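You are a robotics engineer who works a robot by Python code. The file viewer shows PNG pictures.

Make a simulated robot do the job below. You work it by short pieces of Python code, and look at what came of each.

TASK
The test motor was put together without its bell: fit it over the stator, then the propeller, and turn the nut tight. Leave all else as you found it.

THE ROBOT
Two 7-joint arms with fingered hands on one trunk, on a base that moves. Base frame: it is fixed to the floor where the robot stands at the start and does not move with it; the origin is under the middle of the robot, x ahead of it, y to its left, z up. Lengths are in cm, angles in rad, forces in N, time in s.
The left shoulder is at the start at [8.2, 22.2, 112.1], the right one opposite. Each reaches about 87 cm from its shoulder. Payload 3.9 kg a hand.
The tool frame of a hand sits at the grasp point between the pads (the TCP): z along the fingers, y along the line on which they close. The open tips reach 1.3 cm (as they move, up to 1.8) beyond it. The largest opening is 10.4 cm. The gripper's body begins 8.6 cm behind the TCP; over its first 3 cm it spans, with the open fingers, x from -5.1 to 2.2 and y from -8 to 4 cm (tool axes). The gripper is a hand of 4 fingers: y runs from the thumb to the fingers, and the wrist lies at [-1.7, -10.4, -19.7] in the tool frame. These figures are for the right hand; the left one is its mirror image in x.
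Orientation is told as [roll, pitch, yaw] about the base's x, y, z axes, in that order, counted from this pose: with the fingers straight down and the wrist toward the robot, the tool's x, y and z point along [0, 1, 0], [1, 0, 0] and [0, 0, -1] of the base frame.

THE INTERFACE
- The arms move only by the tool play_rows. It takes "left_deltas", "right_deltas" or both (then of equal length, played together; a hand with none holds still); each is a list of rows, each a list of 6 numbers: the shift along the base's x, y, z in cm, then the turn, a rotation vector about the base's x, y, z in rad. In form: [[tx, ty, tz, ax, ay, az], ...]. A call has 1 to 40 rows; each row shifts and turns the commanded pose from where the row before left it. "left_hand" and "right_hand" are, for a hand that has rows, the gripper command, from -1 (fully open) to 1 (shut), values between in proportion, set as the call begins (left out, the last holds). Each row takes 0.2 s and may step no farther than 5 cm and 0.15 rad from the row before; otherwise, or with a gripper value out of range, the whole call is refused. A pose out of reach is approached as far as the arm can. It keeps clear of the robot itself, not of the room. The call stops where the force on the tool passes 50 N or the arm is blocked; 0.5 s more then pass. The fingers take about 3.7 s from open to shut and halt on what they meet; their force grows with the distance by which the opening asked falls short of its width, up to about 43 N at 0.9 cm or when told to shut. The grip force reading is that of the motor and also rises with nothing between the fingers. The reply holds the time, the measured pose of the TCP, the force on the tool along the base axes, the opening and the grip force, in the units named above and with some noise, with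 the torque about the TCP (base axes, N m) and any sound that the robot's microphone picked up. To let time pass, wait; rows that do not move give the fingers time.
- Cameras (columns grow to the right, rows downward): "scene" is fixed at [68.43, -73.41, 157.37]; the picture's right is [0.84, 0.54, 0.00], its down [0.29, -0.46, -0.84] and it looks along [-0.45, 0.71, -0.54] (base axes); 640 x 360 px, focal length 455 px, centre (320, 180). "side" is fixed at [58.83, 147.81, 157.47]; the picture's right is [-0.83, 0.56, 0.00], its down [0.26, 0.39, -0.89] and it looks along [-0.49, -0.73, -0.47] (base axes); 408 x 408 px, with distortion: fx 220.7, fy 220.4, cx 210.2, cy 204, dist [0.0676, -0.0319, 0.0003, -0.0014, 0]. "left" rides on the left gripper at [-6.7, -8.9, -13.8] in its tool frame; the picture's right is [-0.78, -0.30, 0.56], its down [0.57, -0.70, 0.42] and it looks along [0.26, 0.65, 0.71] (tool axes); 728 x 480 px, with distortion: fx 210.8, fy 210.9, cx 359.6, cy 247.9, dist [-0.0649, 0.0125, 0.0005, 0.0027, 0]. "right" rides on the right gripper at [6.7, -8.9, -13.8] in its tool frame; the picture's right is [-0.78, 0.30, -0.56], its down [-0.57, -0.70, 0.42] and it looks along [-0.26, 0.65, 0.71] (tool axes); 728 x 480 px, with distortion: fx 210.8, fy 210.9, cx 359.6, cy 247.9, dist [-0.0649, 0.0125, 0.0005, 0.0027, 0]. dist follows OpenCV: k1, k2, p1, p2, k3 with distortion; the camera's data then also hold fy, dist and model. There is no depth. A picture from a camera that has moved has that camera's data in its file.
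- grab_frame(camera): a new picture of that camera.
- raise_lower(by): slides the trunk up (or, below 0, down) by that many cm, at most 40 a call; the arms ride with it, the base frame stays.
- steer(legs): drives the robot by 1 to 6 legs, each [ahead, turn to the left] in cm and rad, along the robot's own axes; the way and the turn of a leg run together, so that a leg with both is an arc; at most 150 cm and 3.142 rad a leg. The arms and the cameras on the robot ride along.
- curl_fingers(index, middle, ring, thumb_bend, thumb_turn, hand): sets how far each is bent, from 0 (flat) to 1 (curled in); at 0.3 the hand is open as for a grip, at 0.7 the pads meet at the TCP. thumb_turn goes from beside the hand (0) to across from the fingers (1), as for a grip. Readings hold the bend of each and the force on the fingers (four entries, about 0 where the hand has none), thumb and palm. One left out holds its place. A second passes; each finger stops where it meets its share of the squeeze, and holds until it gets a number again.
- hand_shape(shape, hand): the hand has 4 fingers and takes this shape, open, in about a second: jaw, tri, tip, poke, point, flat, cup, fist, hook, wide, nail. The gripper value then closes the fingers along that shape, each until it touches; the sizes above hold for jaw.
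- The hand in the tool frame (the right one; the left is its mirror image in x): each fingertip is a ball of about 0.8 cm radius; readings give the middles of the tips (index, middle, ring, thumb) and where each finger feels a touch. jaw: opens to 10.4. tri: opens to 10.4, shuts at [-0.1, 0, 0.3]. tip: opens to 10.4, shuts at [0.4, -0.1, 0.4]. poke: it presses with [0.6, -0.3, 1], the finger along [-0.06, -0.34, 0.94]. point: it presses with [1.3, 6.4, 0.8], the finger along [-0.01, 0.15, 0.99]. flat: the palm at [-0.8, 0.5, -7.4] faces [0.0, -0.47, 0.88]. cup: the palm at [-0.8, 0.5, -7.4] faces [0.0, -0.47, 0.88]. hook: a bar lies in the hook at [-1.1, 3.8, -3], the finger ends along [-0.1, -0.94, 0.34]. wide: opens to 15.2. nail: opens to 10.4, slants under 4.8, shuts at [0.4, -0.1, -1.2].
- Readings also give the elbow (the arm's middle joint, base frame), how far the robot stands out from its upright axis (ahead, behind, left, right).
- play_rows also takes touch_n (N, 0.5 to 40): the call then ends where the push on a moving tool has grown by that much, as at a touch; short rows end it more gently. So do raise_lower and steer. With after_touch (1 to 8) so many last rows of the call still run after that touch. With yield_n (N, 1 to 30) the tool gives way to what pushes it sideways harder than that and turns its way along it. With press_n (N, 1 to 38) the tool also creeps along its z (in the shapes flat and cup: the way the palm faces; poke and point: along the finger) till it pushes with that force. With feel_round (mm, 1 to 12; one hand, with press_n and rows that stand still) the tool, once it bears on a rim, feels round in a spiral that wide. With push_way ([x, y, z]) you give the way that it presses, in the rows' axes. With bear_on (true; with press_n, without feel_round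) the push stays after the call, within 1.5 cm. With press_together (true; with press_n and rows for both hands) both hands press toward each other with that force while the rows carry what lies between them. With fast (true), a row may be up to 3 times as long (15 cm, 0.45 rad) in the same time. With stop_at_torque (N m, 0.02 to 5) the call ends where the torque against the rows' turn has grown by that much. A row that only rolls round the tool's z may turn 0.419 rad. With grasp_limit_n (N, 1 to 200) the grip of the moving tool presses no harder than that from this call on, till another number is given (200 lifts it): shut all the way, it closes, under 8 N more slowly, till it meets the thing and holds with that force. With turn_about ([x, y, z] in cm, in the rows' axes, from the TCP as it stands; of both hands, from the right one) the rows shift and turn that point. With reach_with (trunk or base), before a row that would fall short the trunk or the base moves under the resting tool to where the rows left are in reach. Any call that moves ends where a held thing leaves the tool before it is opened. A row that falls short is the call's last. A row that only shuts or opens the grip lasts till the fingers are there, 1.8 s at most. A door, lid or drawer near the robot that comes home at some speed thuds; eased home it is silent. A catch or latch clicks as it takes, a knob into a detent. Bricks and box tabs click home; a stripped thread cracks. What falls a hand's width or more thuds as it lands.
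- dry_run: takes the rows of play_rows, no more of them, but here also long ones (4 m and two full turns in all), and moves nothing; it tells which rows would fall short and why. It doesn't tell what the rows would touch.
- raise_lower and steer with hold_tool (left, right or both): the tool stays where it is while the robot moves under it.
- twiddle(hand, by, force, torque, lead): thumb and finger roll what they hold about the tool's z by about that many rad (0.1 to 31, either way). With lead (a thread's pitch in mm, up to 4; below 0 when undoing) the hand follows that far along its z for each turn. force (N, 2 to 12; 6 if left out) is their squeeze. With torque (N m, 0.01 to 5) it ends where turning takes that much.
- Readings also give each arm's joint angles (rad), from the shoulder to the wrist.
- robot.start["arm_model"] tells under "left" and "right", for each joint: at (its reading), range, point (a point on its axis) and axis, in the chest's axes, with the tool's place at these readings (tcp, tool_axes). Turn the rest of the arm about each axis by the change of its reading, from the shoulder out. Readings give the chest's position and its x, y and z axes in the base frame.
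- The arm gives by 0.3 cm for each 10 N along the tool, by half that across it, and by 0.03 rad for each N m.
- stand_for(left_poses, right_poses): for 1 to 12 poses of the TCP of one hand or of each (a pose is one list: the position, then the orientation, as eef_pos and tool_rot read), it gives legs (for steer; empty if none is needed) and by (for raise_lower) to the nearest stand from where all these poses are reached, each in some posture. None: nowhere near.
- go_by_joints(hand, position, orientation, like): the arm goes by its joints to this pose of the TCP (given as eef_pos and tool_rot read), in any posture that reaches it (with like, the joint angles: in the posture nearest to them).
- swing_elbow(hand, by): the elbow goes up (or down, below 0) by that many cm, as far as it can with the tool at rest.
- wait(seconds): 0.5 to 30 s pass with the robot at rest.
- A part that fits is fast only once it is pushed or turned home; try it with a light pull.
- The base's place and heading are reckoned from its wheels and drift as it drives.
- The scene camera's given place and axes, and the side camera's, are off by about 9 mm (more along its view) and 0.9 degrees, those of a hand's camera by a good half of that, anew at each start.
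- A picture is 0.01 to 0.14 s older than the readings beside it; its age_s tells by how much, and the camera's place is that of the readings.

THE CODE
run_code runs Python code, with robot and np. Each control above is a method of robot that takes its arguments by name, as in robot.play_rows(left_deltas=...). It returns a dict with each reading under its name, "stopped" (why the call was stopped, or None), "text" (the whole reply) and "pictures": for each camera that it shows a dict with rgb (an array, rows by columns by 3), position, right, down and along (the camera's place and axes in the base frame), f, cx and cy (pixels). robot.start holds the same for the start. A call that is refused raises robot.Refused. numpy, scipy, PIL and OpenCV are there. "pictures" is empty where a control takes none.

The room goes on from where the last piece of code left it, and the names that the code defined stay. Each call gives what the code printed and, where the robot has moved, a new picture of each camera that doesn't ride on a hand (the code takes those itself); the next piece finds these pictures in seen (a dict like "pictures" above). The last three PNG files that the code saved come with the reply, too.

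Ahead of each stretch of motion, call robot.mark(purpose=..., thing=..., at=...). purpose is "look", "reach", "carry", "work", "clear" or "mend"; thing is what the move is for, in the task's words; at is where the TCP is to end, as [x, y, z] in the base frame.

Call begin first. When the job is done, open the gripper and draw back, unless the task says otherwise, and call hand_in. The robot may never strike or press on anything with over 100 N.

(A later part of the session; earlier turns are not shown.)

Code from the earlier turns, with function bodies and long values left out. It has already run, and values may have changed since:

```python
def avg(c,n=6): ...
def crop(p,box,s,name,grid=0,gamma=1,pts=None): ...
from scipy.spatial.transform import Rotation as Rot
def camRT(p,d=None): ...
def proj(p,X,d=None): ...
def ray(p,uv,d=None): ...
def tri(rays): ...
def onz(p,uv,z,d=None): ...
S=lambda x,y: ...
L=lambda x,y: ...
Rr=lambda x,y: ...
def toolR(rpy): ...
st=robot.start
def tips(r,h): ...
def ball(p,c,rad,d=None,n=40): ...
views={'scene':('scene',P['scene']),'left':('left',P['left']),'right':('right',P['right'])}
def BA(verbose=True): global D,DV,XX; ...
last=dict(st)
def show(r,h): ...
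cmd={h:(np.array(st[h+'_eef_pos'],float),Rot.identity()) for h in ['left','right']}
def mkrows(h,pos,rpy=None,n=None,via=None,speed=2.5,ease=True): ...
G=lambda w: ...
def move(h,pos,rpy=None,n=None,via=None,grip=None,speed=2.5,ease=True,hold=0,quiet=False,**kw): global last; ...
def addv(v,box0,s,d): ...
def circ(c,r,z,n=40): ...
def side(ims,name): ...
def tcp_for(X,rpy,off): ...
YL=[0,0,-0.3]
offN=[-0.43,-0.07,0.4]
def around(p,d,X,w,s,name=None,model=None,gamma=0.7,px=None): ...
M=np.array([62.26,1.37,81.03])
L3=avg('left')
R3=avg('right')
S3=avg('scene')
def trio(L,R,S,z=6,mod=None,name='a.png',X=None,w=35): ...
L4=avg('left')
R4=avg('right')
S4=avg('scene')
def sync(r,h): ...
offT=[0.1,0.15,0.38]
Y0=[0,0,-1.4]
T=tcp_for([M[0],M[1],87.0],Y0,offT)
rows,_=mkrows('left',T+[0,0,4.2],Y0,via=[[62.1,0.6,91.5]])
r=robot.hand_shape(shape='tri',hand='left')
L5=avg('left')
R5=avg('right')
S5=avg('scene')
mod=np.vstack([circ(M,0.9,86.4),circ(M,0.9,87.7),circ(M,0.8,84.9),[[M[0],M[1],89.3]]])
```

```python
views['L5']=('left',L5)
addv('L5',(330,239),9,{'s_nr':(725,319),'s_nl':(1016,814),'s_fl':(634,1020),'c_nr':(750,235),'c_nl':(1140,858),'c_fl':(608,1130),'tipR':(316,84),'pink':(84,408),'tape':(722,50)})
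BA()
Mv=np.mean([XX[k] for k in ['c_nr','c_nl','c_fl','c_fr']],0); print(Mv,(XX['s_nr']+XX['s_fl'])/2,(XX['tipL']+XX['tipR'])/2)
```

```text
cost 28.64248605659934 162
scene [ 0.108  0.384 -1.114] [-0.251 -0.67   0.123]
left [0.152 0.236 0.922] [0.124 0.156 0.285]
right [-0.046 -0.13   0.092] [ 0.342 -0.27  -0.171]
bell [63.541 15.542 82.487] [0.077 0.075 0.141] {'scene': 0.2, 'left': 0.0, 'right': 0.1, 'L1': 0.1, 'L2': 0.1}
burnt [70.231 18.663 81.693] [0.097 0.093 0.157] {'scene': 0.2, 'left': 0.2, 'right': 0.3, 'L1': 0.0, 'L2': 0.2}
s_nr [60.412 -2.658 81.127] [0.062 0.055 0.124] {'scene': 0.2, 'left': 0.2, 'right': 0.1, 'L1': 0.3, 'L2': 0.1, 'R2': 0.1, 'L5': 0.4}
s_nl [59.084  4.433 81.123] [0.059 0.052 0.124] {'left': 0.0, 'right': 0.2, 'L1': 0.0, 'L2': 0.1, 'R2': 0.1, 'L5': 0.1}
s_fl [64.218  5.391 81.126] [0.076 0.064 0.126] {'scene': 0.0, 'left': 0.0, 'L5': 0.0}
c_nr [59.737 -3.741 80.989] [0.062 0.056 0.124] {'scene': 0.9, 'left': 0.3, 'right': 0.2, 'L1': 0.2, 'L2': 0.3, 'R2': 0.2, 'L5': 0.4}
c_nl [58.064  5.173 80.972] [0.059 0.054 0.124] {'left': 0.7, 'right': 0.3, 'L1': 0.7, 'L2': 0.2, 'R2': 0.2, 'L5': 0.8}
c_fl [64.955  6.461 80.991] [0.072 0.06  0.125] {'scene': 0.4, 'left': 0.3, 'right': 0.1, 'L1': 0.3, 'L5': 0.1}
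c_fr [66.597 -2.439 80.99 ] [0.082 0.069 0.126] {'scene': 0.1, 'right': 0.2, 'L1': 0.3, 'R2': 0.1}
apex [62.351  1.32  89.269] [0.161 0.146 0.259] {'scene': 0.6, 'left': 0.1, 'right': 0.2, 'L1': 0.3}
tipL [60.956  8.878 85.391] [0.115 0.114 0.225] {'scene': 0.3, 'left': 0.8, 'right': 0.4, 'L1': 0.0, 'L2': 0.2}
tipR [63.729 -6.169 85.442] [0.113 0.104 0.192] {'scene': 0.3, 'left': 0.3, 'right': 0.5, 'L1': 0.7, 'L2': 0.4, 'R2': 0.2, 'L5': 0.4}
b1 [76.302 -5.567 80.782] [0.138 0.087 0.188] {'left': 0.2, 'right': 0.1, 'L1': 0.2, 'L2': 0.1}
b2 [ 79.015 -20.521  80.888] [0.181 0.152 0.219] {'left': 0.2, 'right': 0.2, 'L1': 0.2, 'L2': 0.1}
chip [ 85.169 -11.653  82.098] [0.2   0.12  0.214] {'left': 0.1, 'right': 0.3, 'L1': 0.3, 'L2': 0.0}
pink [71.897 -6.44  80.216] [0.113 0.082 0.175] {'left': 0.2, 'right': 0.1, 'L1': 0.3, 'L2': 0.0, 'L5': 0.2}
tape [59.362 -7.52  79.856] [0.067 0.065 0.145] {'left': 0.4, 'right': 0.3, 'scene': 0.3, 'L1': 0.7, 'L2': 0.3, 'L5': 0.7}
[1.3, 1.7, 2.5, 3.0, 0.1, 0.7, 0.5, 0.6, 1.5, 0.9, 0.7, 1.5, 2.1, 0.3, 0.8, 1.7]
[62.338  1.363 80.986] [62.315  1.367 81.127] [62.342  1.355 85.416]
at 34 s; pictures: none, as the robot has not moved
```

```python
M=np.array([62.33,1.37,80.99]); sync(r,'left')
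T=tcp_for([M[0],M[1],86.95],Y0,offT); print(T)
robot.mark(purpose='reach',thing='nut',at=T.tolist())
r=move('left',T,Y0,n=12,grip=G(2.8),touch_n=5)
if not r['stopped']:
    r=robot.play_rows(left_deltas=[[0]*6]*3,left_hand=1,grasp_limit_n=14); show(r,'left')
def intool(r,h,X): return toolR(r[h+'_tool_rot']).T@(np.array(X)-np.array(r[h+'_eef_pos']))
print(intool(r,'left',[M[0],M[1],87]))
L6=avg('left'); R6=avg('right'); S6=avg('scene'); rN2=r
trio(L6,R6,S6)
```

```text
[62.206  1.501 87.33 ]
t 37.9 stopped None
  left eef_pos [62.17, 1.54, 87.49]
  left tool_rot [-0.002, 0.0, -1.404]
  left wrist_force [-0.7, 0.7, 0.4]
  left moment [0.0, 0.04, 0.02]
  left gripper_width 2.69
  left gripper_force 0.0
  left finger forces [0.0, 0.0, 0.0, 0.0, 0.0, 0.0]
  left fingertips [[-0.88, 2.1, 0.37], [1.09, 2.14, 0.35], [3.02, -0.62, -5.32], [-0.05, -2.31, 0.35]]
  left joint angles [0.841, 0.29, -0.382, 1.452, 1.077, -1.562, -0.648]
  left elbow [31.74, 26.09, 95.58]
  extra left joints allow a turn about the tool's z of [1.047, -2.443]
  chest [-0.13, -0.12, 111.62]
t 39.7 stopped None
  left eef_pos [62.13, 1.45, 87.39]
  left tool_rot [-0.001, 0.0, -1.409]
  left wrist_force [-0.7, -1.5, 0.8]
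  left moment [-0.03, -0.02, -0.02]
  left gripper_width 1.03
  left gripper_force 13.8
  left finger forces [7.0, 9.0, 0.1, 0.0, 11.8, 0.0]
  left fingertips [[-0.8, 1.18, 0.36], [1.08, 1.23, 0.38], [3.0, -0.63, -6.19], [-0.13, -1.32, 0.16]]
  left joint angles [0.841, 0.29, -0.382, 1.452, 1.077, -1.562, -0.648]
  left elbow [32.16, 25.93, 95.44]
  extra left_mean force [-0.29, -1.55, -0.02]
  extra left_touch [[-0.38, 0.73, 0.44], [0.85, 0.77, 0.44], None, [0.19, -0.85, 0.21]]
  extra right_mean force [-0.01, -0.06, 0.0]
  extra left joints allow a turn about the tool's z of [1.047, -2.443]
  chest [-0.13, -0.16, 111.62]
[0.185 0.111 0.39 ]
None box 321 255 s 8
None box 136 181 s 8
None box 445 255 s 8
at 40 s; pictures: scene, side, a.png
```

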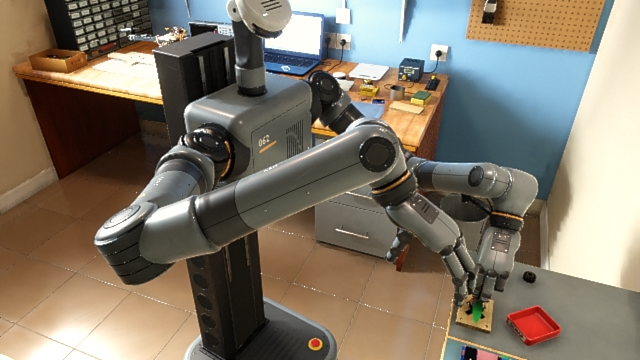

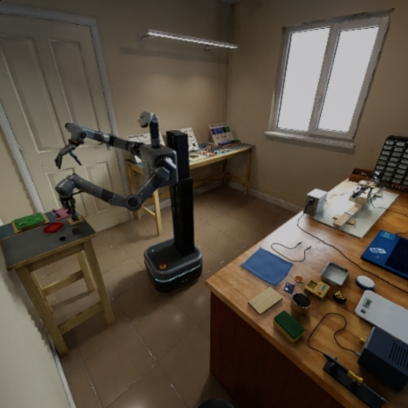

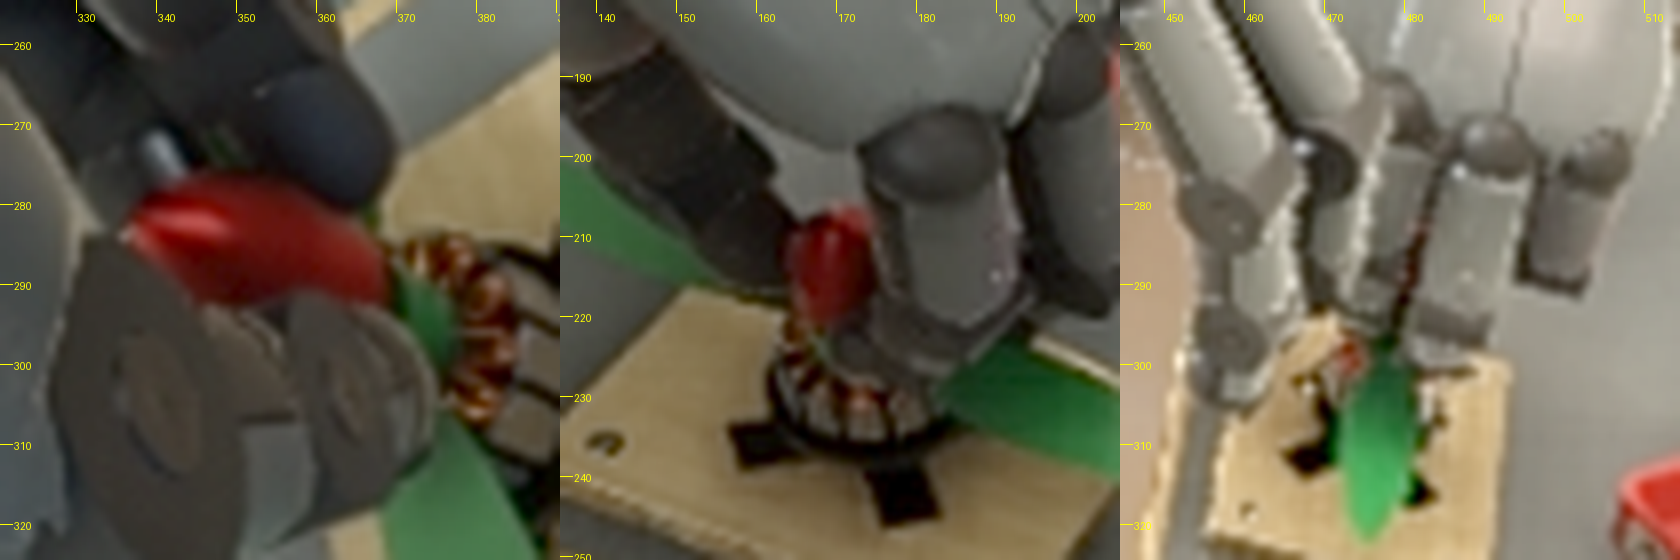

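```python
offT=np.array([0.14,0.12,0.38])
def yaw_of(h): return cmd[h][1].as_euler('xyz')[2]
def brief(r,h):
    print('t',r['t'],r['stopped'],'pos',r[h+'_eef_pos'],'rot',r[h+'_tool_rot'],'F',r[h+'_wrist_force'],'Fm',r.get(h+'_mean force'),'M',r[h+'_moment'],'w',r[h+'_gripper_width'],r[h+'_finger forces'])
    print('    tips',r[h+'_fingertips'],'q',r[h+'_joint angles'],{k:v for k,v in r.items() if k not in st and 'mean force' not in k and not k.endswith('_touch') and 'allow' not in k})
def turn(h,yaw,dz=0,off=None,step=0.13,grip=None,hold=0,C=None,**kw):
    global last
    off=offT if off is None else off; C=M if C is None else C
    p0=cmd[h][0]; y0=yaw_of(h); n=max(2,int(np.ceil(abs(yaw-y0)/step))+1)
    w=np.ones(n); w[0]=w[-1]=0.5; s=np.r_[0,np.cumsum(w)]/w.sum()
    ys=y0+s*(yaw-y0)
    pts=np.array([tcp_for([C[0],C[1],0],[0,0,y],off) for y in ys]); pts[:,2]=p0[2]+s*dz
    e=p0-pts[0]; pts+=np.outer(np.clip(1-np.arange(n+1)/min(n,4),0,1),e)
    rows=np.hstack([np.diff(pts,axis=0),np.outer(np.diff(ys),[0,0,1])]).tolist()+[[0]*6]*hold
    a={h+'_deltas':rows}
    if grip is not None: a[h+'_hand']=grip
    r=robot.play_rows(**a,**kw); last=r
    cmd[h]=(pts[-1],Rot.from_euler('z',yaw))
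    if r['stopped']: sync(r,h)
    elif 'press_n' in kw: cmd[h][0][2]=r[h+'_eef_pos'][2]
    brief(r,h); return r
robot.mark(purpose='work',thing='nut',at=tcp_for([M[0],M[1],87.0],[0,0,0.9],offT).tolist())
r=turn('left',0.9,dz=0.08,stop_at_torque=0.3)
L7=avg('left'); R7=avg('right'); S7=avg('scene'); rN3=r
print(intool(r,'left',[M[0],M[1],87]))
trio(L7,R7,S7)
```

```text
t 44.4 None pos [62.36, 1.1, 87.35] rot [-0.001, 0.005, 0.897] F [1.5, 1.4, 1.6] Fm None M [0.01, -0.04, -0.02] w 1.03 [7.3, 7.8, 0.0, 0.0, 8.1, 0.0]
    tips [[-0.8, 1.18, 0.36], [1.12, 1.11, 0.31], [3.02, -0.32, -6.28], [-0.06, -1.37, 0.2]] q [1.021, 0.199, -0.908, 1.377, 0.307, -2.007, 1.826] {}
[0.192 0.194 0.349]
None box 321 256 s 8
None box 138 181 s 8
None box 445 255 s 8
at 44 s; pictures: scene, side, a.png
```

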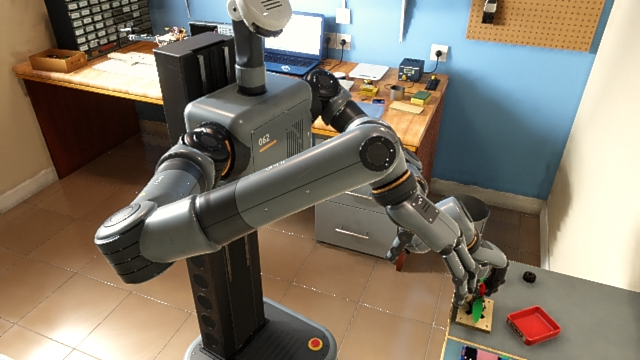

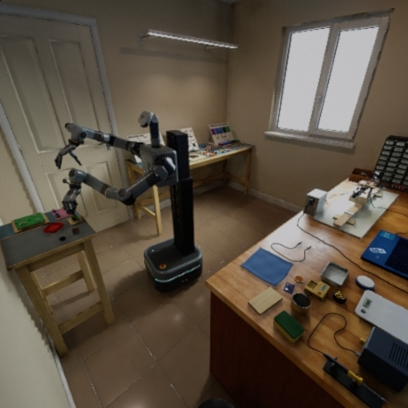

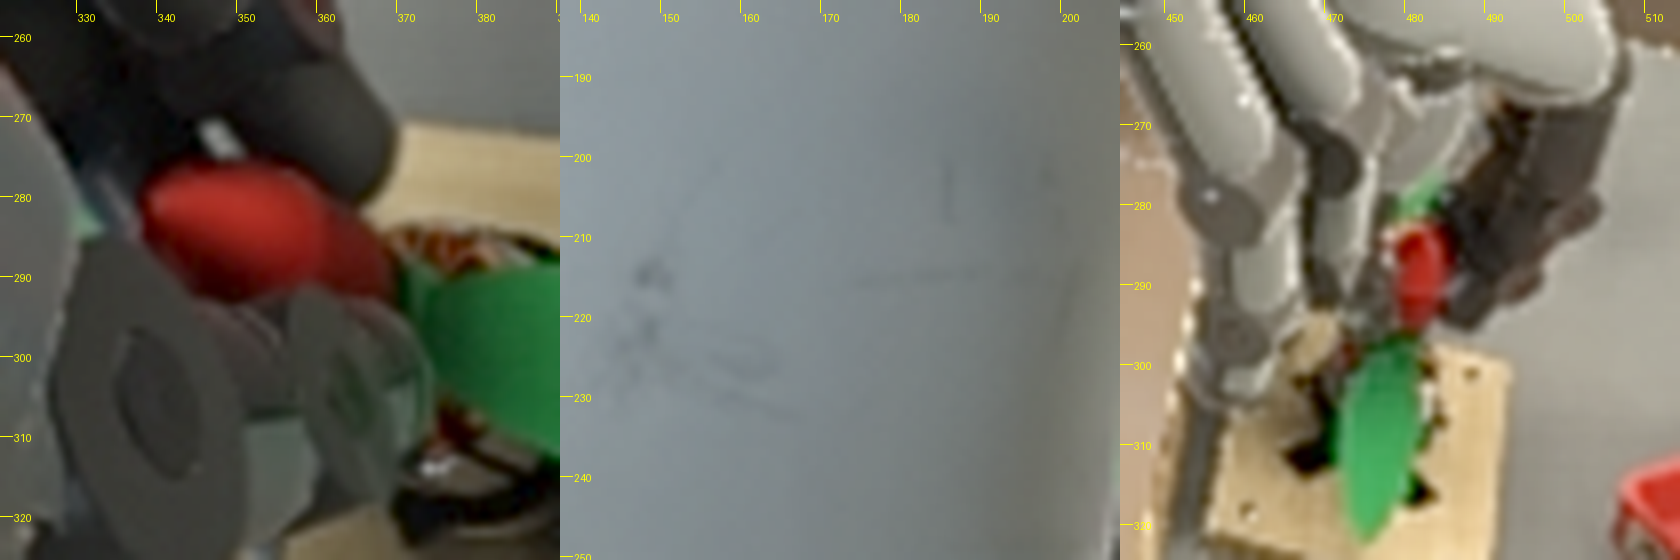

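```python
def circum(t):
    a,b,c=[np.array(t[i][:2]) for i in (0,1,3)]
    A=2*np.array([b-a,c-a]); x=np.linalg.solve(A,[b@b-a@a,c@c-a@a]); return x,np.linalg.norm(x-a)
def grip(h,g,n=1,**kw):
    global last
    r=robot.play_rows(**{h+'_deltas':[[0]*6]*n,h+'_hand':g},**kw); last=r; brief(r,h); return r
def undo_stroke(zg):
    r=grip('left',G(2.4))
    r=turn('left',-1.65,dz=zg-cmd['left'][0][2],step=0.148)
    assert not r['stopped']
    r=grip('left',1,grasp_limit_n=14)
    assert 0.8<r['left_gripper_width']<1.3
    r=turn('left',0.6,dz=0.3,stop_at_torque=0.3,hold=3)
    print('   nut in tool',intool(r,'left',[M[0],M[1],87]),circum(r['left_fingertips']))
    return r
r=undo_stroke(87.35)
L8=avg('left'); S8=avg('scene'); rN4=r
trio(L8,None,S8,mod=np.vstack([circ(M,0.9,86.36),circ(M,0.9,87.66),[[M[0],M[1],89.27]]]))
```

```text
t 45.8 None pos [62.39, 0.91, 87.44] rot [-0.002, 0.004, 0.895] F [-0.4, 0.8, -0.1] Fm [0.49, 0.58, 0.67] M [0.02, -0.03, -0.04] w 2.6 [0.0, 0.0, 0.1, 0.0, 0.1, 0.0]
    tips [[-0.87, 2.04, 0.41], [1.15, 1.96, 0.4], [3.01, -0.71, -5.45], [-0.01, -1.95, 0.19]] q [1.019, 0.197, -0.909, 1.381, 0.304, -2.007, 1.827] {}
t 50.1 None pos [62.06, 1.34, 87.54] rot [0.003, -0.004, -1.663] F [-0.4, 1.1, 0.3] Fm None M [0.05, -0.05, 0.01] w 2.55 [0.0, 0.1, 0.1, 0.0, 0.1, 0.1]
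    tips [[-0.87, 2.04, 0.41], [1.15, 1.96, 0.4], [3.0, -0.78, -5.39], [-0.01, -1.95, 0.19]] q [1.086, 0.559, -0.777, 1.332, 1.611, -1.368, -0.857] {}
t 51.6 None pos [62.03, 1.32, 87.56] rot [0.001, -0.004, -1.66] F [-0.4, -1.8, -0.3] Fm [-0.28, -0.76, 0.3] M [-0.01, 0.0, -0.01] w 0.76 [4.6, 6.3, 0.0, 0.0, 9.5, 0.1]
    tips [[-0.8, 0.99, 0.41], [1.1, 1.28, 0.43], [2.97, -0.77, -5.88], [0.02, -1.4, 0.27]] q [1.086, 0.559, -0.777, 1.332, 1.609, -1.368, -0.853] {}
Traceback (most recent call last):
  File "code18", line 17, in <module>
    r=undo_stroke(87.35)
  File "code18", line 13, in undo_stroke
    assert 0.8<r['left_gripper_width']<1.3
           ^^^^^^^^^^^^^^^^^^^^^^^^^^^^^^^
AssertionError
at 52 s; pictures: scene, side
```

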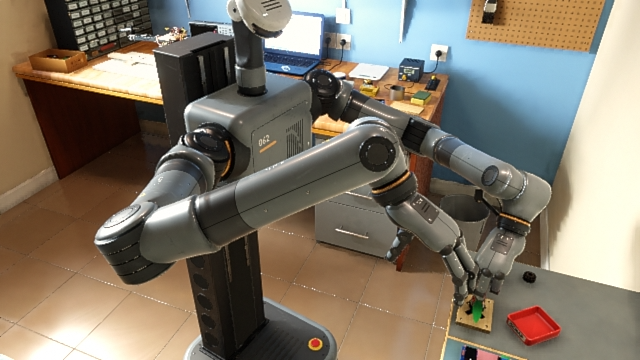

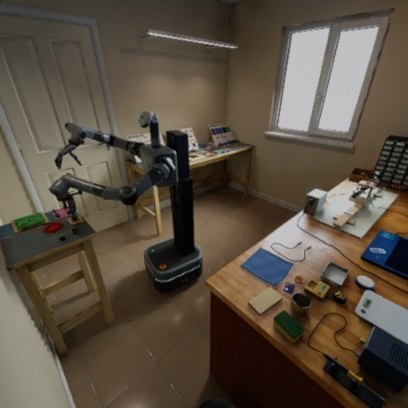

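```python
cmd['left']=(cmd['left'][0]+[-0.07,-0.2,0.1],cmd['left'][1])
r=turn('left',0.6,dz=0.3,stop_at_torque=0.3,hold=3)
print(cmd['left'][0],'   nut in tool',intool(r,'left',[M[0],M[1],87]),circum(r['left_fingertips']))
L8=avg('left'); S8=avg('scene'); rN4=r
trio(L8,None,S8,mod=np.vstack([circ(M,0.9,86.36),circ(M,0.9,87.66),[[M[0],M[1],89.27]]]),w=25)
```

```text
t 56.1 None pos [62.43, 1.05, 87.59] rot [-0.006, 0.002, 0.59] F [3.2, -4.0, -1.5] Fm [2.88, -3.93, -1.42] M [-0.02, -0.02, -0.03] w 0.76 [8.9, 7.5, 0.1, 0.1, 13.3, 0.1]
    tips [[-0.78, 1.08, 0.4], [1.14, 1.2, 0.42], [3.02, -0.49, -6.4], [-0.07, -1.39, 0.34]] q [0.995, 0.339, -0.955, 1.557, 0.363, -1.859, 1.63] {}
[62.31   1.187 87.75 ]    nut in tool [0.325 0.096 0.588] (array([0.249, 0.039]), np.float64(1.4638360479278814))
None box 332 266 s 12
None box 455 265 s 12
at 56 s; pictures: scene, side, a.png
```

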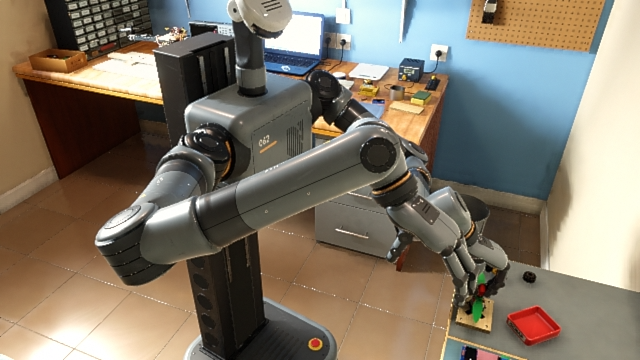

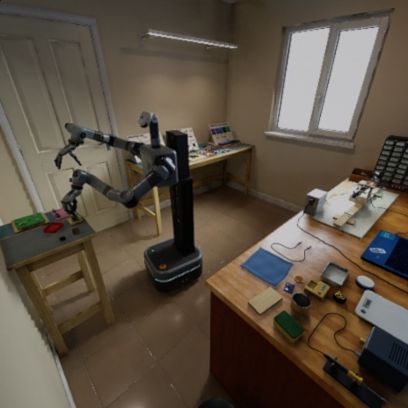

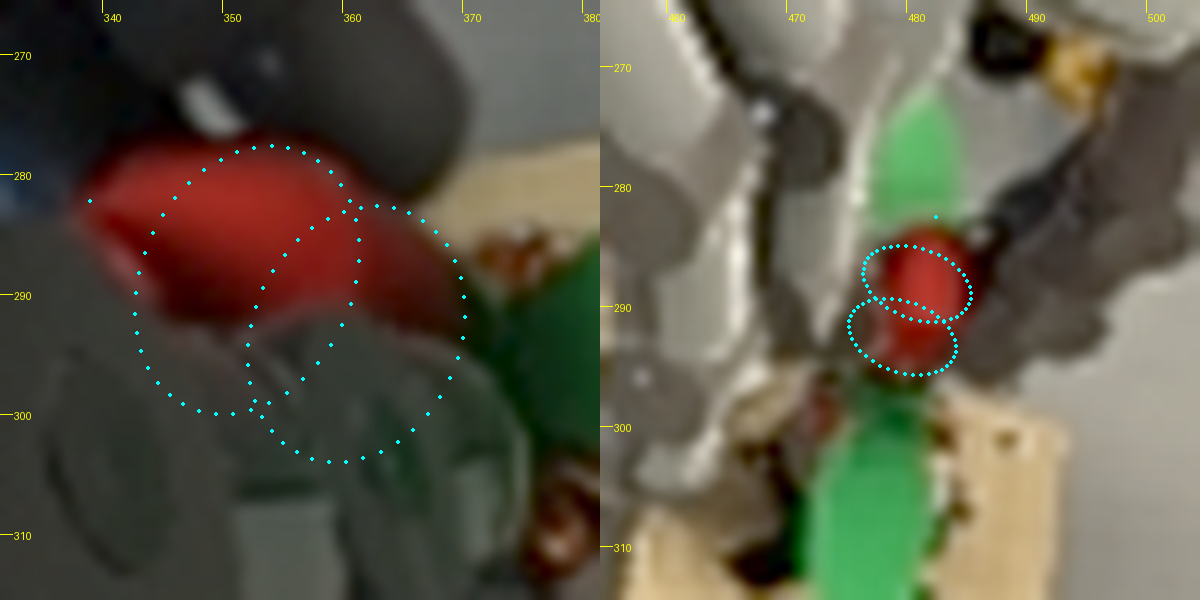

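```python
offT=np.array([0.3,0.1,0.38])
def undo_stroke(zg):
    r=grip('left',G(2.4)); print('    err',np.array(r['left_eef_pos'])-cmd['left'][0])
    r=turn('left',-1.65,dz=zg-cmd['left'][0][2],step=0.148); print('    err',np.array(r['left_eef_pos'])-cmd['left'][0])
    assert not r['stopped']
    Lo=avg('left'); opens.append(Lo)
    r=grip('left',1,grasp_limit_n=14)
    f=r['left_finger forces']; assert min(f[0],f[1],f[4])>1.5 and r['left_gripper_width']>0.5
    r=turn('left',0.6,dz=0.35,stop_at_torque=0.3,hold=3)
    print('   err',np.array(r['left_eef_pos'])-cmd['left'][0],'nut in tool',intool(r,'left',[M[0],M[1],87]),circum(r['left_fingertips']))
    return r
opens=[]
r=undo_stroke(87.35)
if np.linalg.norm(r['left_mean force'])>2 and r['left_mean force'][2]<-1.2:
    r=undo_stroke(87.4)
L8=avg('left'); S8=avg('scene'); rN4=r
nutmod=lambda z,C=None:np.vstack([circ(M if C is None else C,0.9,z),circ(M if C is None else C,0.9,z+1.3),circ(M if C is None else C,0,z+2.91,1)])
trio(L8,None,S8,mod=nutmod(86.36),w=25)
side([around(p,D['left'],M+[0,0,5],35,9,model=np.vstack([nutmod(86.36),circ(M,0.8,84.9)]),gamma=0.6) for p in opens],'b.png')
```

```text
t 57.9 None pos [62.31, 1.25, 87.7] rot [-0.001, 0.001, 0.592] F [-0.3, 0.7, -0.1] Fm [1.09, -1.06, -0.42] M [0.0, 0.02, 0.01] w 2.2 [0.0, 0.0, 0.1, 0.0, 0.0, 0.0]
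    tips [[-0.85, 1.99, 0.39], [1.03, 2.02, 0.41], [2.99, -0.64, -5.46], [-0.1, -2.08, 0.33]] q [0.997, 0.337, -0.955, 1.553, 0.363, -1.862, 1.628] {}
    err [-0.     0.063 -0.05 ]
t 61.8 None pos [62.06, 1.6, 87.37] rot [-0.007, -0.001, -1.66] F [0.0, 0.1, -0.3] Fm None M [-0.01, 0.0, -0.01] w 2.2 [0.1, 0.1, 0.1, 0.0, 0.0, 0.0]
    tips [[-0.85, 1.99, 0.39], [1.03, 2.02, 0.41], [2.99, -0.79, -5.39], [-0.1, -2.08, 0.33]] q [1.093, 0.562, -0.789, 1.325, 1.623, -1.365, -0.857] {}
    err [0.021 0.107 0.02 ]
t 63.2 None pos [62.03, 1.59, 87.33] rot [-0.007, 0.001, -1.658] F [-0.6, -1.4, 0.1] Fm [0.06, -0.82, 0.02] M [-0.02, 0.01, -0.01] w 1.11 [4.5, 6.1, 0.0, 0.0, 8.9, 0.1]
    tips [[-0.77, 1.08, 0.39], [1.12, 1.57, 0.4], [2.95, -0.7, -6.05], [0.09, -1.27, 0.16]] q [1.091, 0.564, -0.789, 1.328, 1.621, -1.365, -0.855] {}
t 67.8 None pos [62.55, 1.01, 87.47] rot [-0.004, 0.001, 0.593] F [-2.2, -4.6, -5.6] Fm [-3.3, -3.59, -5.55] M [-0.01, 0.01, 0.01] w 0.94 [5.0, 5.8, 0.0, 0.0, 13.8, 0.0]
    tips [[-0.83, 1.0, 0.37], [1.1, 1.27, 0.36], [3.06, -0.42, -6.36], [0.07, -1.37, 0.31]] q [1.012, 0.347, -0.977, 1.553, 0.387, -1.85, 1.649] {}
   err [ 0.133 -0.056 -0.23 ] nut in tool [0.423 0.019 0.468] (array([0.284, 0.067]), np.float64(1.4531901711742297))
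t 70.2 None pos [62.61, 1.18, 87.5] rot [-0.008, -0.001, 0.597] F [-0.3, -0.4, -0.3] Fm [-0.27, -0.94, -0.6] M [-0.03, 0.01, 0.04] w 2.41 [0.0, 0.1, 0.0, 0.1, 0.0, 0.0]
    tips [[-0.95, 2.08, 0.49], [1.01, 2.02, 0.45], [3.05, -0.72, -5.37], [-0.02, -2.09, 0.31]] q [1.009, 0.347, -0.977, 1.553, 0.382, -1.85, 1.655] {}
    err [ 0.193  0.114 -0.2  ]
t 73.8 None pos [62.13, 1.45, 87.42] rot [0.002, -0.002, -1.656] F [0.0, -0.1, -0.2] Fm None M [-0.01, 0.0, 0.03] w 2.39 [0.1, 0.0, 0.0, 0.0, 0.0, 0.1]
    tips [[-0.95, 2.08, 0.49], [1.01, 2.02, 0.45], [3.05, -0.72, -5.37], [0.06, -2.01, 0.23]] q [1.098, 0.576, -0.805, 1.339, 1.632, -1.346, -0.852] {}
    err [ 0.091 -0.043  0.02 ]
t 75.3 None pos [62.02, 1.53, 87.43] rot [0.002, 0.002, -1.652] F [0.3, 1.1, 0.5] Fm [0.07, 0.32, 0.04] M [0.01, 0.01, -0.02] w 0.86 [3.7, 5.6, 0.0, 0.1, 10.6, 0.0]
    tips [[-0.78, 1.2, 0.39], [1.1, 1.41, 0.4], [3.01, -0.73, -5.83], [-0.02, -1.33, 0.32]] q [1.098, 0.578, -0.806, 1.339, 1.63, -1.347, -0.85] {}
t 79.9 None pos [62.47, 1.04, 87.54] rot [0.0, 0.003, 0.596] F [-2.6, -2.7, -4.8] Fm [-2.62, -2.76, -4.07] M [-0.04, 0.03, -0.02] w 0.75 [6.0, 6.3, 0.0, 0.0, 13.6, 0.0]
    tips [[-0.8, 1.07, 0.28], [1.09, 1.37, 0.31], [2.95, -0.53, -6.45], [-0.02, -1.33, 0.32]] q [1.03, 0.36, -0.995, 1.559, 0.415, -1.855, 1.669] {}
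   err [ 0.053 -0.026 -0.21 ] nut in tool [0.352 0.071 0.54 ] (array([0.322, 0.108]), np.float64(1.4777644162455938))
None box 332 265 s 12
None box 455 265 s 12
None box 326 258 s 9
None box 327 259 s 9
at 80 s; pictures: scene, side, a.png, b.png
```

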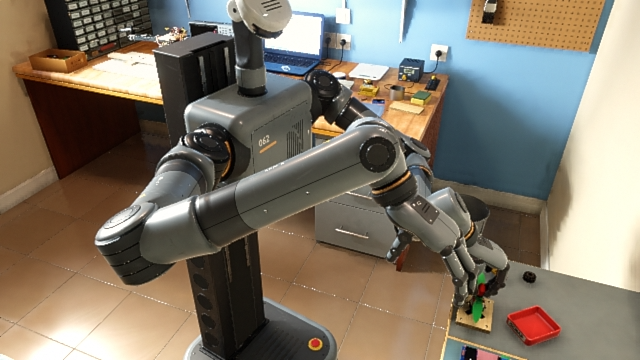

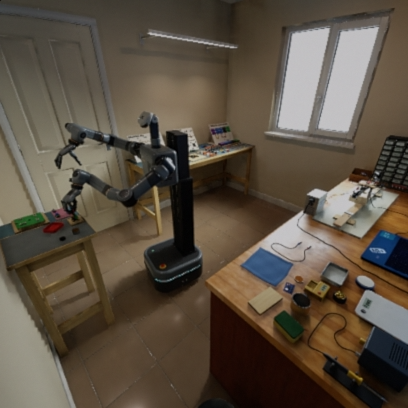

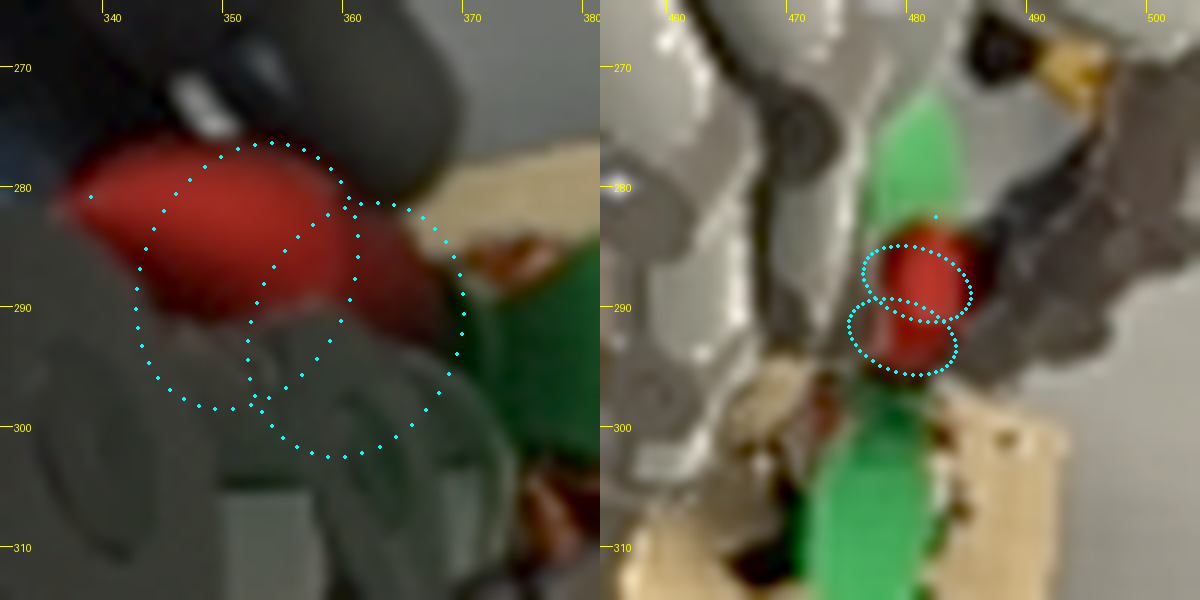

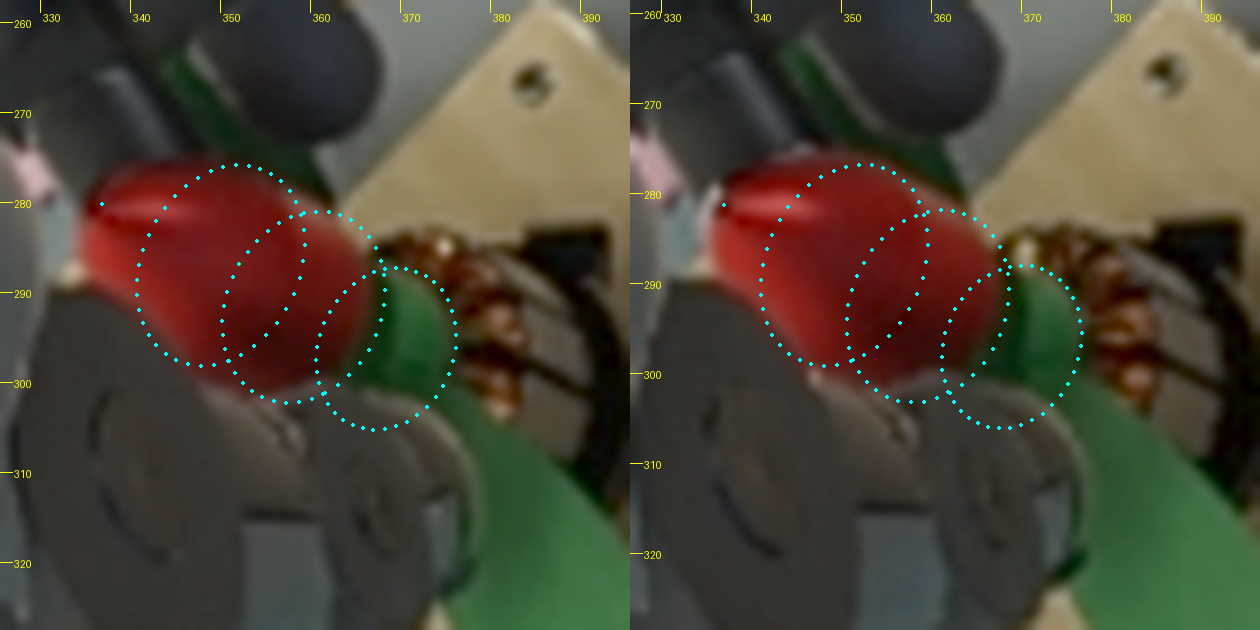

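```python
offT=np.array([0.3,0.17,0.38])
zg=87.45; nst=4
for i in range(4):
    r=undo_stroke(zg); zg+=0.04; nst+=1
    if r['stopped'] or r['left_mean force'][2]>-1.5: break
print('strokes',nst)
L8=avg('left'); S8=avg('scene'); rN4=r
trio(L8,None,S8,mod=nutmod(86.36),w=25)
side([around(p,D['left'],M+[0,0,5],35,9,model=np.vstack([nutmod(86.36),circ(M,0.8,84.9)]),gamma=0.6) for p in [opens[0],opens[-1]]],'b.png')
```

```text
t 82.2 None pos [62.5, 0.97, 87.51] rot [-0.001, 0.003, 0.596] F [0.2, 0.0, -0.5] Fm [-0.37, -0.3, -0.13] M [-0.01, -0.01, 0.0] w 2.4 [0.1, 0.0, 0.0, 0.0, 0.0, 0.0]
    tips [[-0.94, 2.05, 0.4], [1.14, 2.01, 0.37], [3.06, -0.71, -5.4], [-0.02, -2.07, 0.35]] q [1.028, 0.358, -0.995, 1.555, 0.414, -1.854, 1.67] {}
    err [ 0.083 -0.096 -0.24 ]
t 86.2 None pos [62.09, 1.61, 87.43] rot [0.001, 0.0, -1.662] F [0.0, -0.6, 0.4] Fm None M [-0.01, 0.01, -0.04] w 2.4 [0.0, 0.1, 0.0, 0.0, 0.0, 0.1]
    tips [[-0.94, 2.05, 0.4], [1.14, 2.01, 0.37], [3.06, -0.71, -5.4], [-0.02, -2.07, 0.35]] q [1.11, 0.586, -0.822, 1.333, 1.653, -1.342, -0.859] {}
    err [ 0.046  0.047 -0.02 ]
t 87.5 None pos [62.17, 1.57, 87.35] rot [0.001, 0.0, -1.662] F [-0.4, -1.2, 0.5] Fm [-0.52, -0.97, 0.45] M [-0.01, -0.01, -0.03] w 1.2 [5.1, 6.3, 0.1, 0.0, 8.5, 0.0]
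    tips [[-0.82, 1.07, 0.32], [1.09, 1.39, 0.37], [2.93, -0.72, -5.85], [-0.05, -1.31, 0.25]] q [1.108, 0.585, -0.822, 1.335, 1.651, -1.34, -0.857] {}
t 92.0 None pos [62.37, 1.06, 87.55] rot [0.002, 0.0, 0.592] F [1.9, -1.8, -5.7] Fm [0.85, -2.24, -5.64] M [-0.02, 0.0, -0.03] w 0.94 [5.9, 6.3, 0.0, 0.1, 10.4, 0.0]
    tips [[-0.77, 0.99, 0.41], [1.1, 1.27, 0.4], [2.96, -0.51, -6.42], [0.02, -1.44, 0.22]] q [1.037, 0.37, -1.009, 1.564, 0.429, -1.847, 1.677] {}
   err [ 0.011  0.034 -0.25 ] nut in tool [0.278 0.14  0.551] (array([0.333, 0.005]), np.float64(1.4788934117197077))
t 94.8 None pos [62.38, 0.93, 87.37] rot [-0.001, 0.002, 0.589] F [0.3, -0.6, 0.6] Fm [0.52, -0.59, -0.58] M [0.0, 0.02, -0.01] w 2.39 [0.0, 0.0, 0.0, 0.0, 0.0, 0.0]
    tips [[-0.88, 2.02, 0.47], [1.08, 2.01, 0.44], [3.01, -0.72, -5.47], [-0.06, -2.14, 0.4]] q [1.037, 0.368, -1.009, 1.56, 0.429, -1.845, 1.676] {}
    err [ 0.021 -0.096 -0.43 ]
t 98.7 None pos [62.08, 1.53, 87.56] rot [0.0, -0.003, -1.659] F [-0.7, -1.3, 0.2] Fm None M [0.01, 0.0, -0.02] w 2.39 [0.0, 0.0, 0.0, 0.1, 0.0, 0.1]
    tips [[-0.88, 2.02, 0.47], [1.08, 2.01, 0.44], [3.05, -0.73, -5.39], [-0.06, -2.14, 0.4]] q [1.121, 0.599, -0.841, 1.34, 1.674, -1.328, -0.855] {}
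    err [ 0.036 -0.033  0.07 ]
t 100.2 None pos [62.01, 1.55, 87.61] rot [0.0, -0.005, -1.659] F [-1.8, -2.3, -0.5] Fm [-0.38, -1.03, -0.17] M [-0.04, -0.03, -0.01] w 0.99 [4.0, 6.6, 0.0, 0.0, 7.3, 0.1]
    tips [[-0.83, 0.97, 0.37], [1.09, 1.3, 0.52], [3.03, -0.65, -5.94], [0.03, -1.24, 0.18]] q [1.119, 0.6, -0.84, 1.342, 1.676, -1.326, -0.855] {}
t 104.7 None pos [62.36, 0.87, 87.59] rot [0.001, 0.0, 0.587] F [2.9, -3.9, -4.8] Fm [3.08, -4.83, -3.81] M [-0.01, -0.03, 0.0] w 0.95 [5.8, 8.4, 0.0, 0.1, 12.0, 0.1]
    tips [[-0.81, 0.91, 0.21], [1.15, 1.33, 0.39], [2.93, -0.53, -6.38], [0.03, -1.24, 0.18]] q [1.058, 0.386, -1.028, 1.569, 0.457, -1.84, 1.695] {}
   err [ 0.001 -0.156 -0.25 ] nut in tool [0.432 0.252 0.59 ] (array([0.381, 0.136]), np.float64(1.4201724880688524))
t 107.4 None pos [62.47, 1.05, 87.47] rot [-0.004, -0.003, 0.588] F [0.0, 0.0, 0.4] Fm [0.58, -0.8, 0.16] M [0.03, -0.01, -0.02] w 2.58 [0.1, 0.0, 0.0, 0.1, 0.1, 0.0]
    tips [[-0.99, 1.93, 0.4], [1.15, 1.98, 0.35], [3.07, -0.66, -5.47], [0.03, -2.12, 0.16]] q [1.056, 0.384, -1.03, 1.564, 0.456, -1.834, 1.695] {}
    err [ 0.111  0.024 -0.37 ]
t 111.2 None pos [62.05, 1.63, 87.6] rot [-0.001, -0.001, -1.664] F [-0.3, 0.5, -0.8] Fm None M [0.03, 0.02, 0.01] w 2.58 [0.0, 0.1, 0.0, 0.0, 0.0, 0.1]
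    tips [[-0.99, 1.93, 0.4], [1.15, 1.98, 0.35], [3.07, -0.66, -5.47], [0.06, -2.09, 0.34]] q [1.134, 0.602, -0.859, 1.326, 1.695, -1.323, -0.867] {}
    err [0.006 0.067 0.07 ]
t 112.9 None pos [62.03, 1.48, 87.61] rot [-0.002, -0.002, -1.663] F [-1.0, -0.2, -0.3] Fm [-0.36, -0.73, -0.23] M [-0.02, 0.03, -0.02] w 1.21 [5.2, 5.3, 0.0, 0.0, 8.5, 0.0]
    tips [[-0.79, 1.22, 0.37], [1.11, 1.46, 0.24], [3.02, -0.73, -6.18], [0.04, -1.26, 0.2]] q [1.134, 0.602, -0.86, 1.328, 1.693, -1.321, -0.864] {}
t 117.4 None pos [62.47, 1.02, 87.63] rot [-0.002, 0.001, 0.591] F [-0.4, -3.1, -6.9] Fm [-0.67, -3.22, -5.89] M [0.03, -0.02, -0.02] w 1.21 [4.6, 4.8, 0.1, 0.0, 10.1, 0.0]
    tips [[-0.77, 1.11, 0.3], [1.13, 1.26, 0.27], [2.95, -0.36, -6.48], [0.01, -1.37, 0.21]] q [1.072, 0.401, -1.044, 1.576, 0.483, -1.834, 1.71] {}
   err [ 0.111 -0.006 -0.25 ] nut in tool [0.37  0.079 0.629] (array([0.268, 0.074]), np.float64(1.4665469999767458))
t 119.2 None pos [62.48, 1.08, 87.67] rot [-0.002, 0.001, 0.591] F [-0.6, 0.7, 1.0] Fm [-0.06, -1.03, -1.5] M [0.0, -0.02, 0.01] w 2.47 [0.1, 0.1, 0.0, 0.0, 0.0, 0.1]
    tips [[-0.89, 2.02, 0.39], [1.07, 1.96, 0.38], [2.92, -0.65, -5.5], [-0.06, -2.13, 0.34]] q [1.072, 0.401, -1.042, 1.576, 0.483, -1.834, 1.71] {}
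    err [ 0.121  0.054 -0.21 ]
t 123.0 None pos [62.01, 1.58, 87.65] rot [-0.003, -0.007, -1.666] F [-0.3, 0.0, 0.6] Fm None M [0.04, -0.01, 0.04] w 2.5 [0.1, 0.1, 0.0, 0.0, 0.0, 0.1]
    tips [[-0.89, 2.02, 0.39], [1.07, 1.96, 0.38], [2.91, -0.71, -5.4], [-0.06, -2.13, 0.34]] q [1.15, 0.623, -0.887, 1.335, 1.728, -1.304, -0.869] {}
    err [-0.034  0.017  0.08 ]
t 124.5 None pos [61.9, 1.5, 87.45] rot [-0.005, -0.007, -1.666] F [-3.4, -0.7, 0.2] Fm [-0.82, -0.83, 0.11] M [-0.04, 0.03, 0.01] w 1.15 [5.7, 4.3, 0.0, 0.0, 8.0, 0.1]
    tips [[-0.86, 1.11, 0.37], [1.07, 1.57, 0.36], [2.99, -0.71, -5.93], [-0.06, -1.2, 0.16]] q [1.15, 0.623, -0.888, 1.337, 1.728, -1.302, -0.866] {}
t 129.0 None pos [62.44, 0.78, 87.49] rot [-0.005, 0.003, 0.584] F [3.3, -6.1, -4.8] Fm [3.24, -5.12, -3.71] M [-0.06, -0.03, -0.04] w 0.84 [8.2, 6.5, 0.0, 0.0, 11.6, 0.0]
    tips [[-0.78, 0.89, 0.43], [1.12, 1.6, 0.45], [2.97, -0.44, -6.35], [0.01, -1.14, 0.21]] q [1.087, 0.415, -1.065, 1.588, 0.511, -1.824, 1.728] {}
   err [ 0.081 -0.246 -0.43 ] nut in tool [0.555 0.235 0.487] (array([0.546, 0.237]), np.float64(1.47828413443422))
strokes 8
None box 329 266 s 12
None box 455 265 s 12
None box 326 258 s 9
None box 328 258 s 9
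at 129 s; pictures: scene, side, a.png, b.png
```

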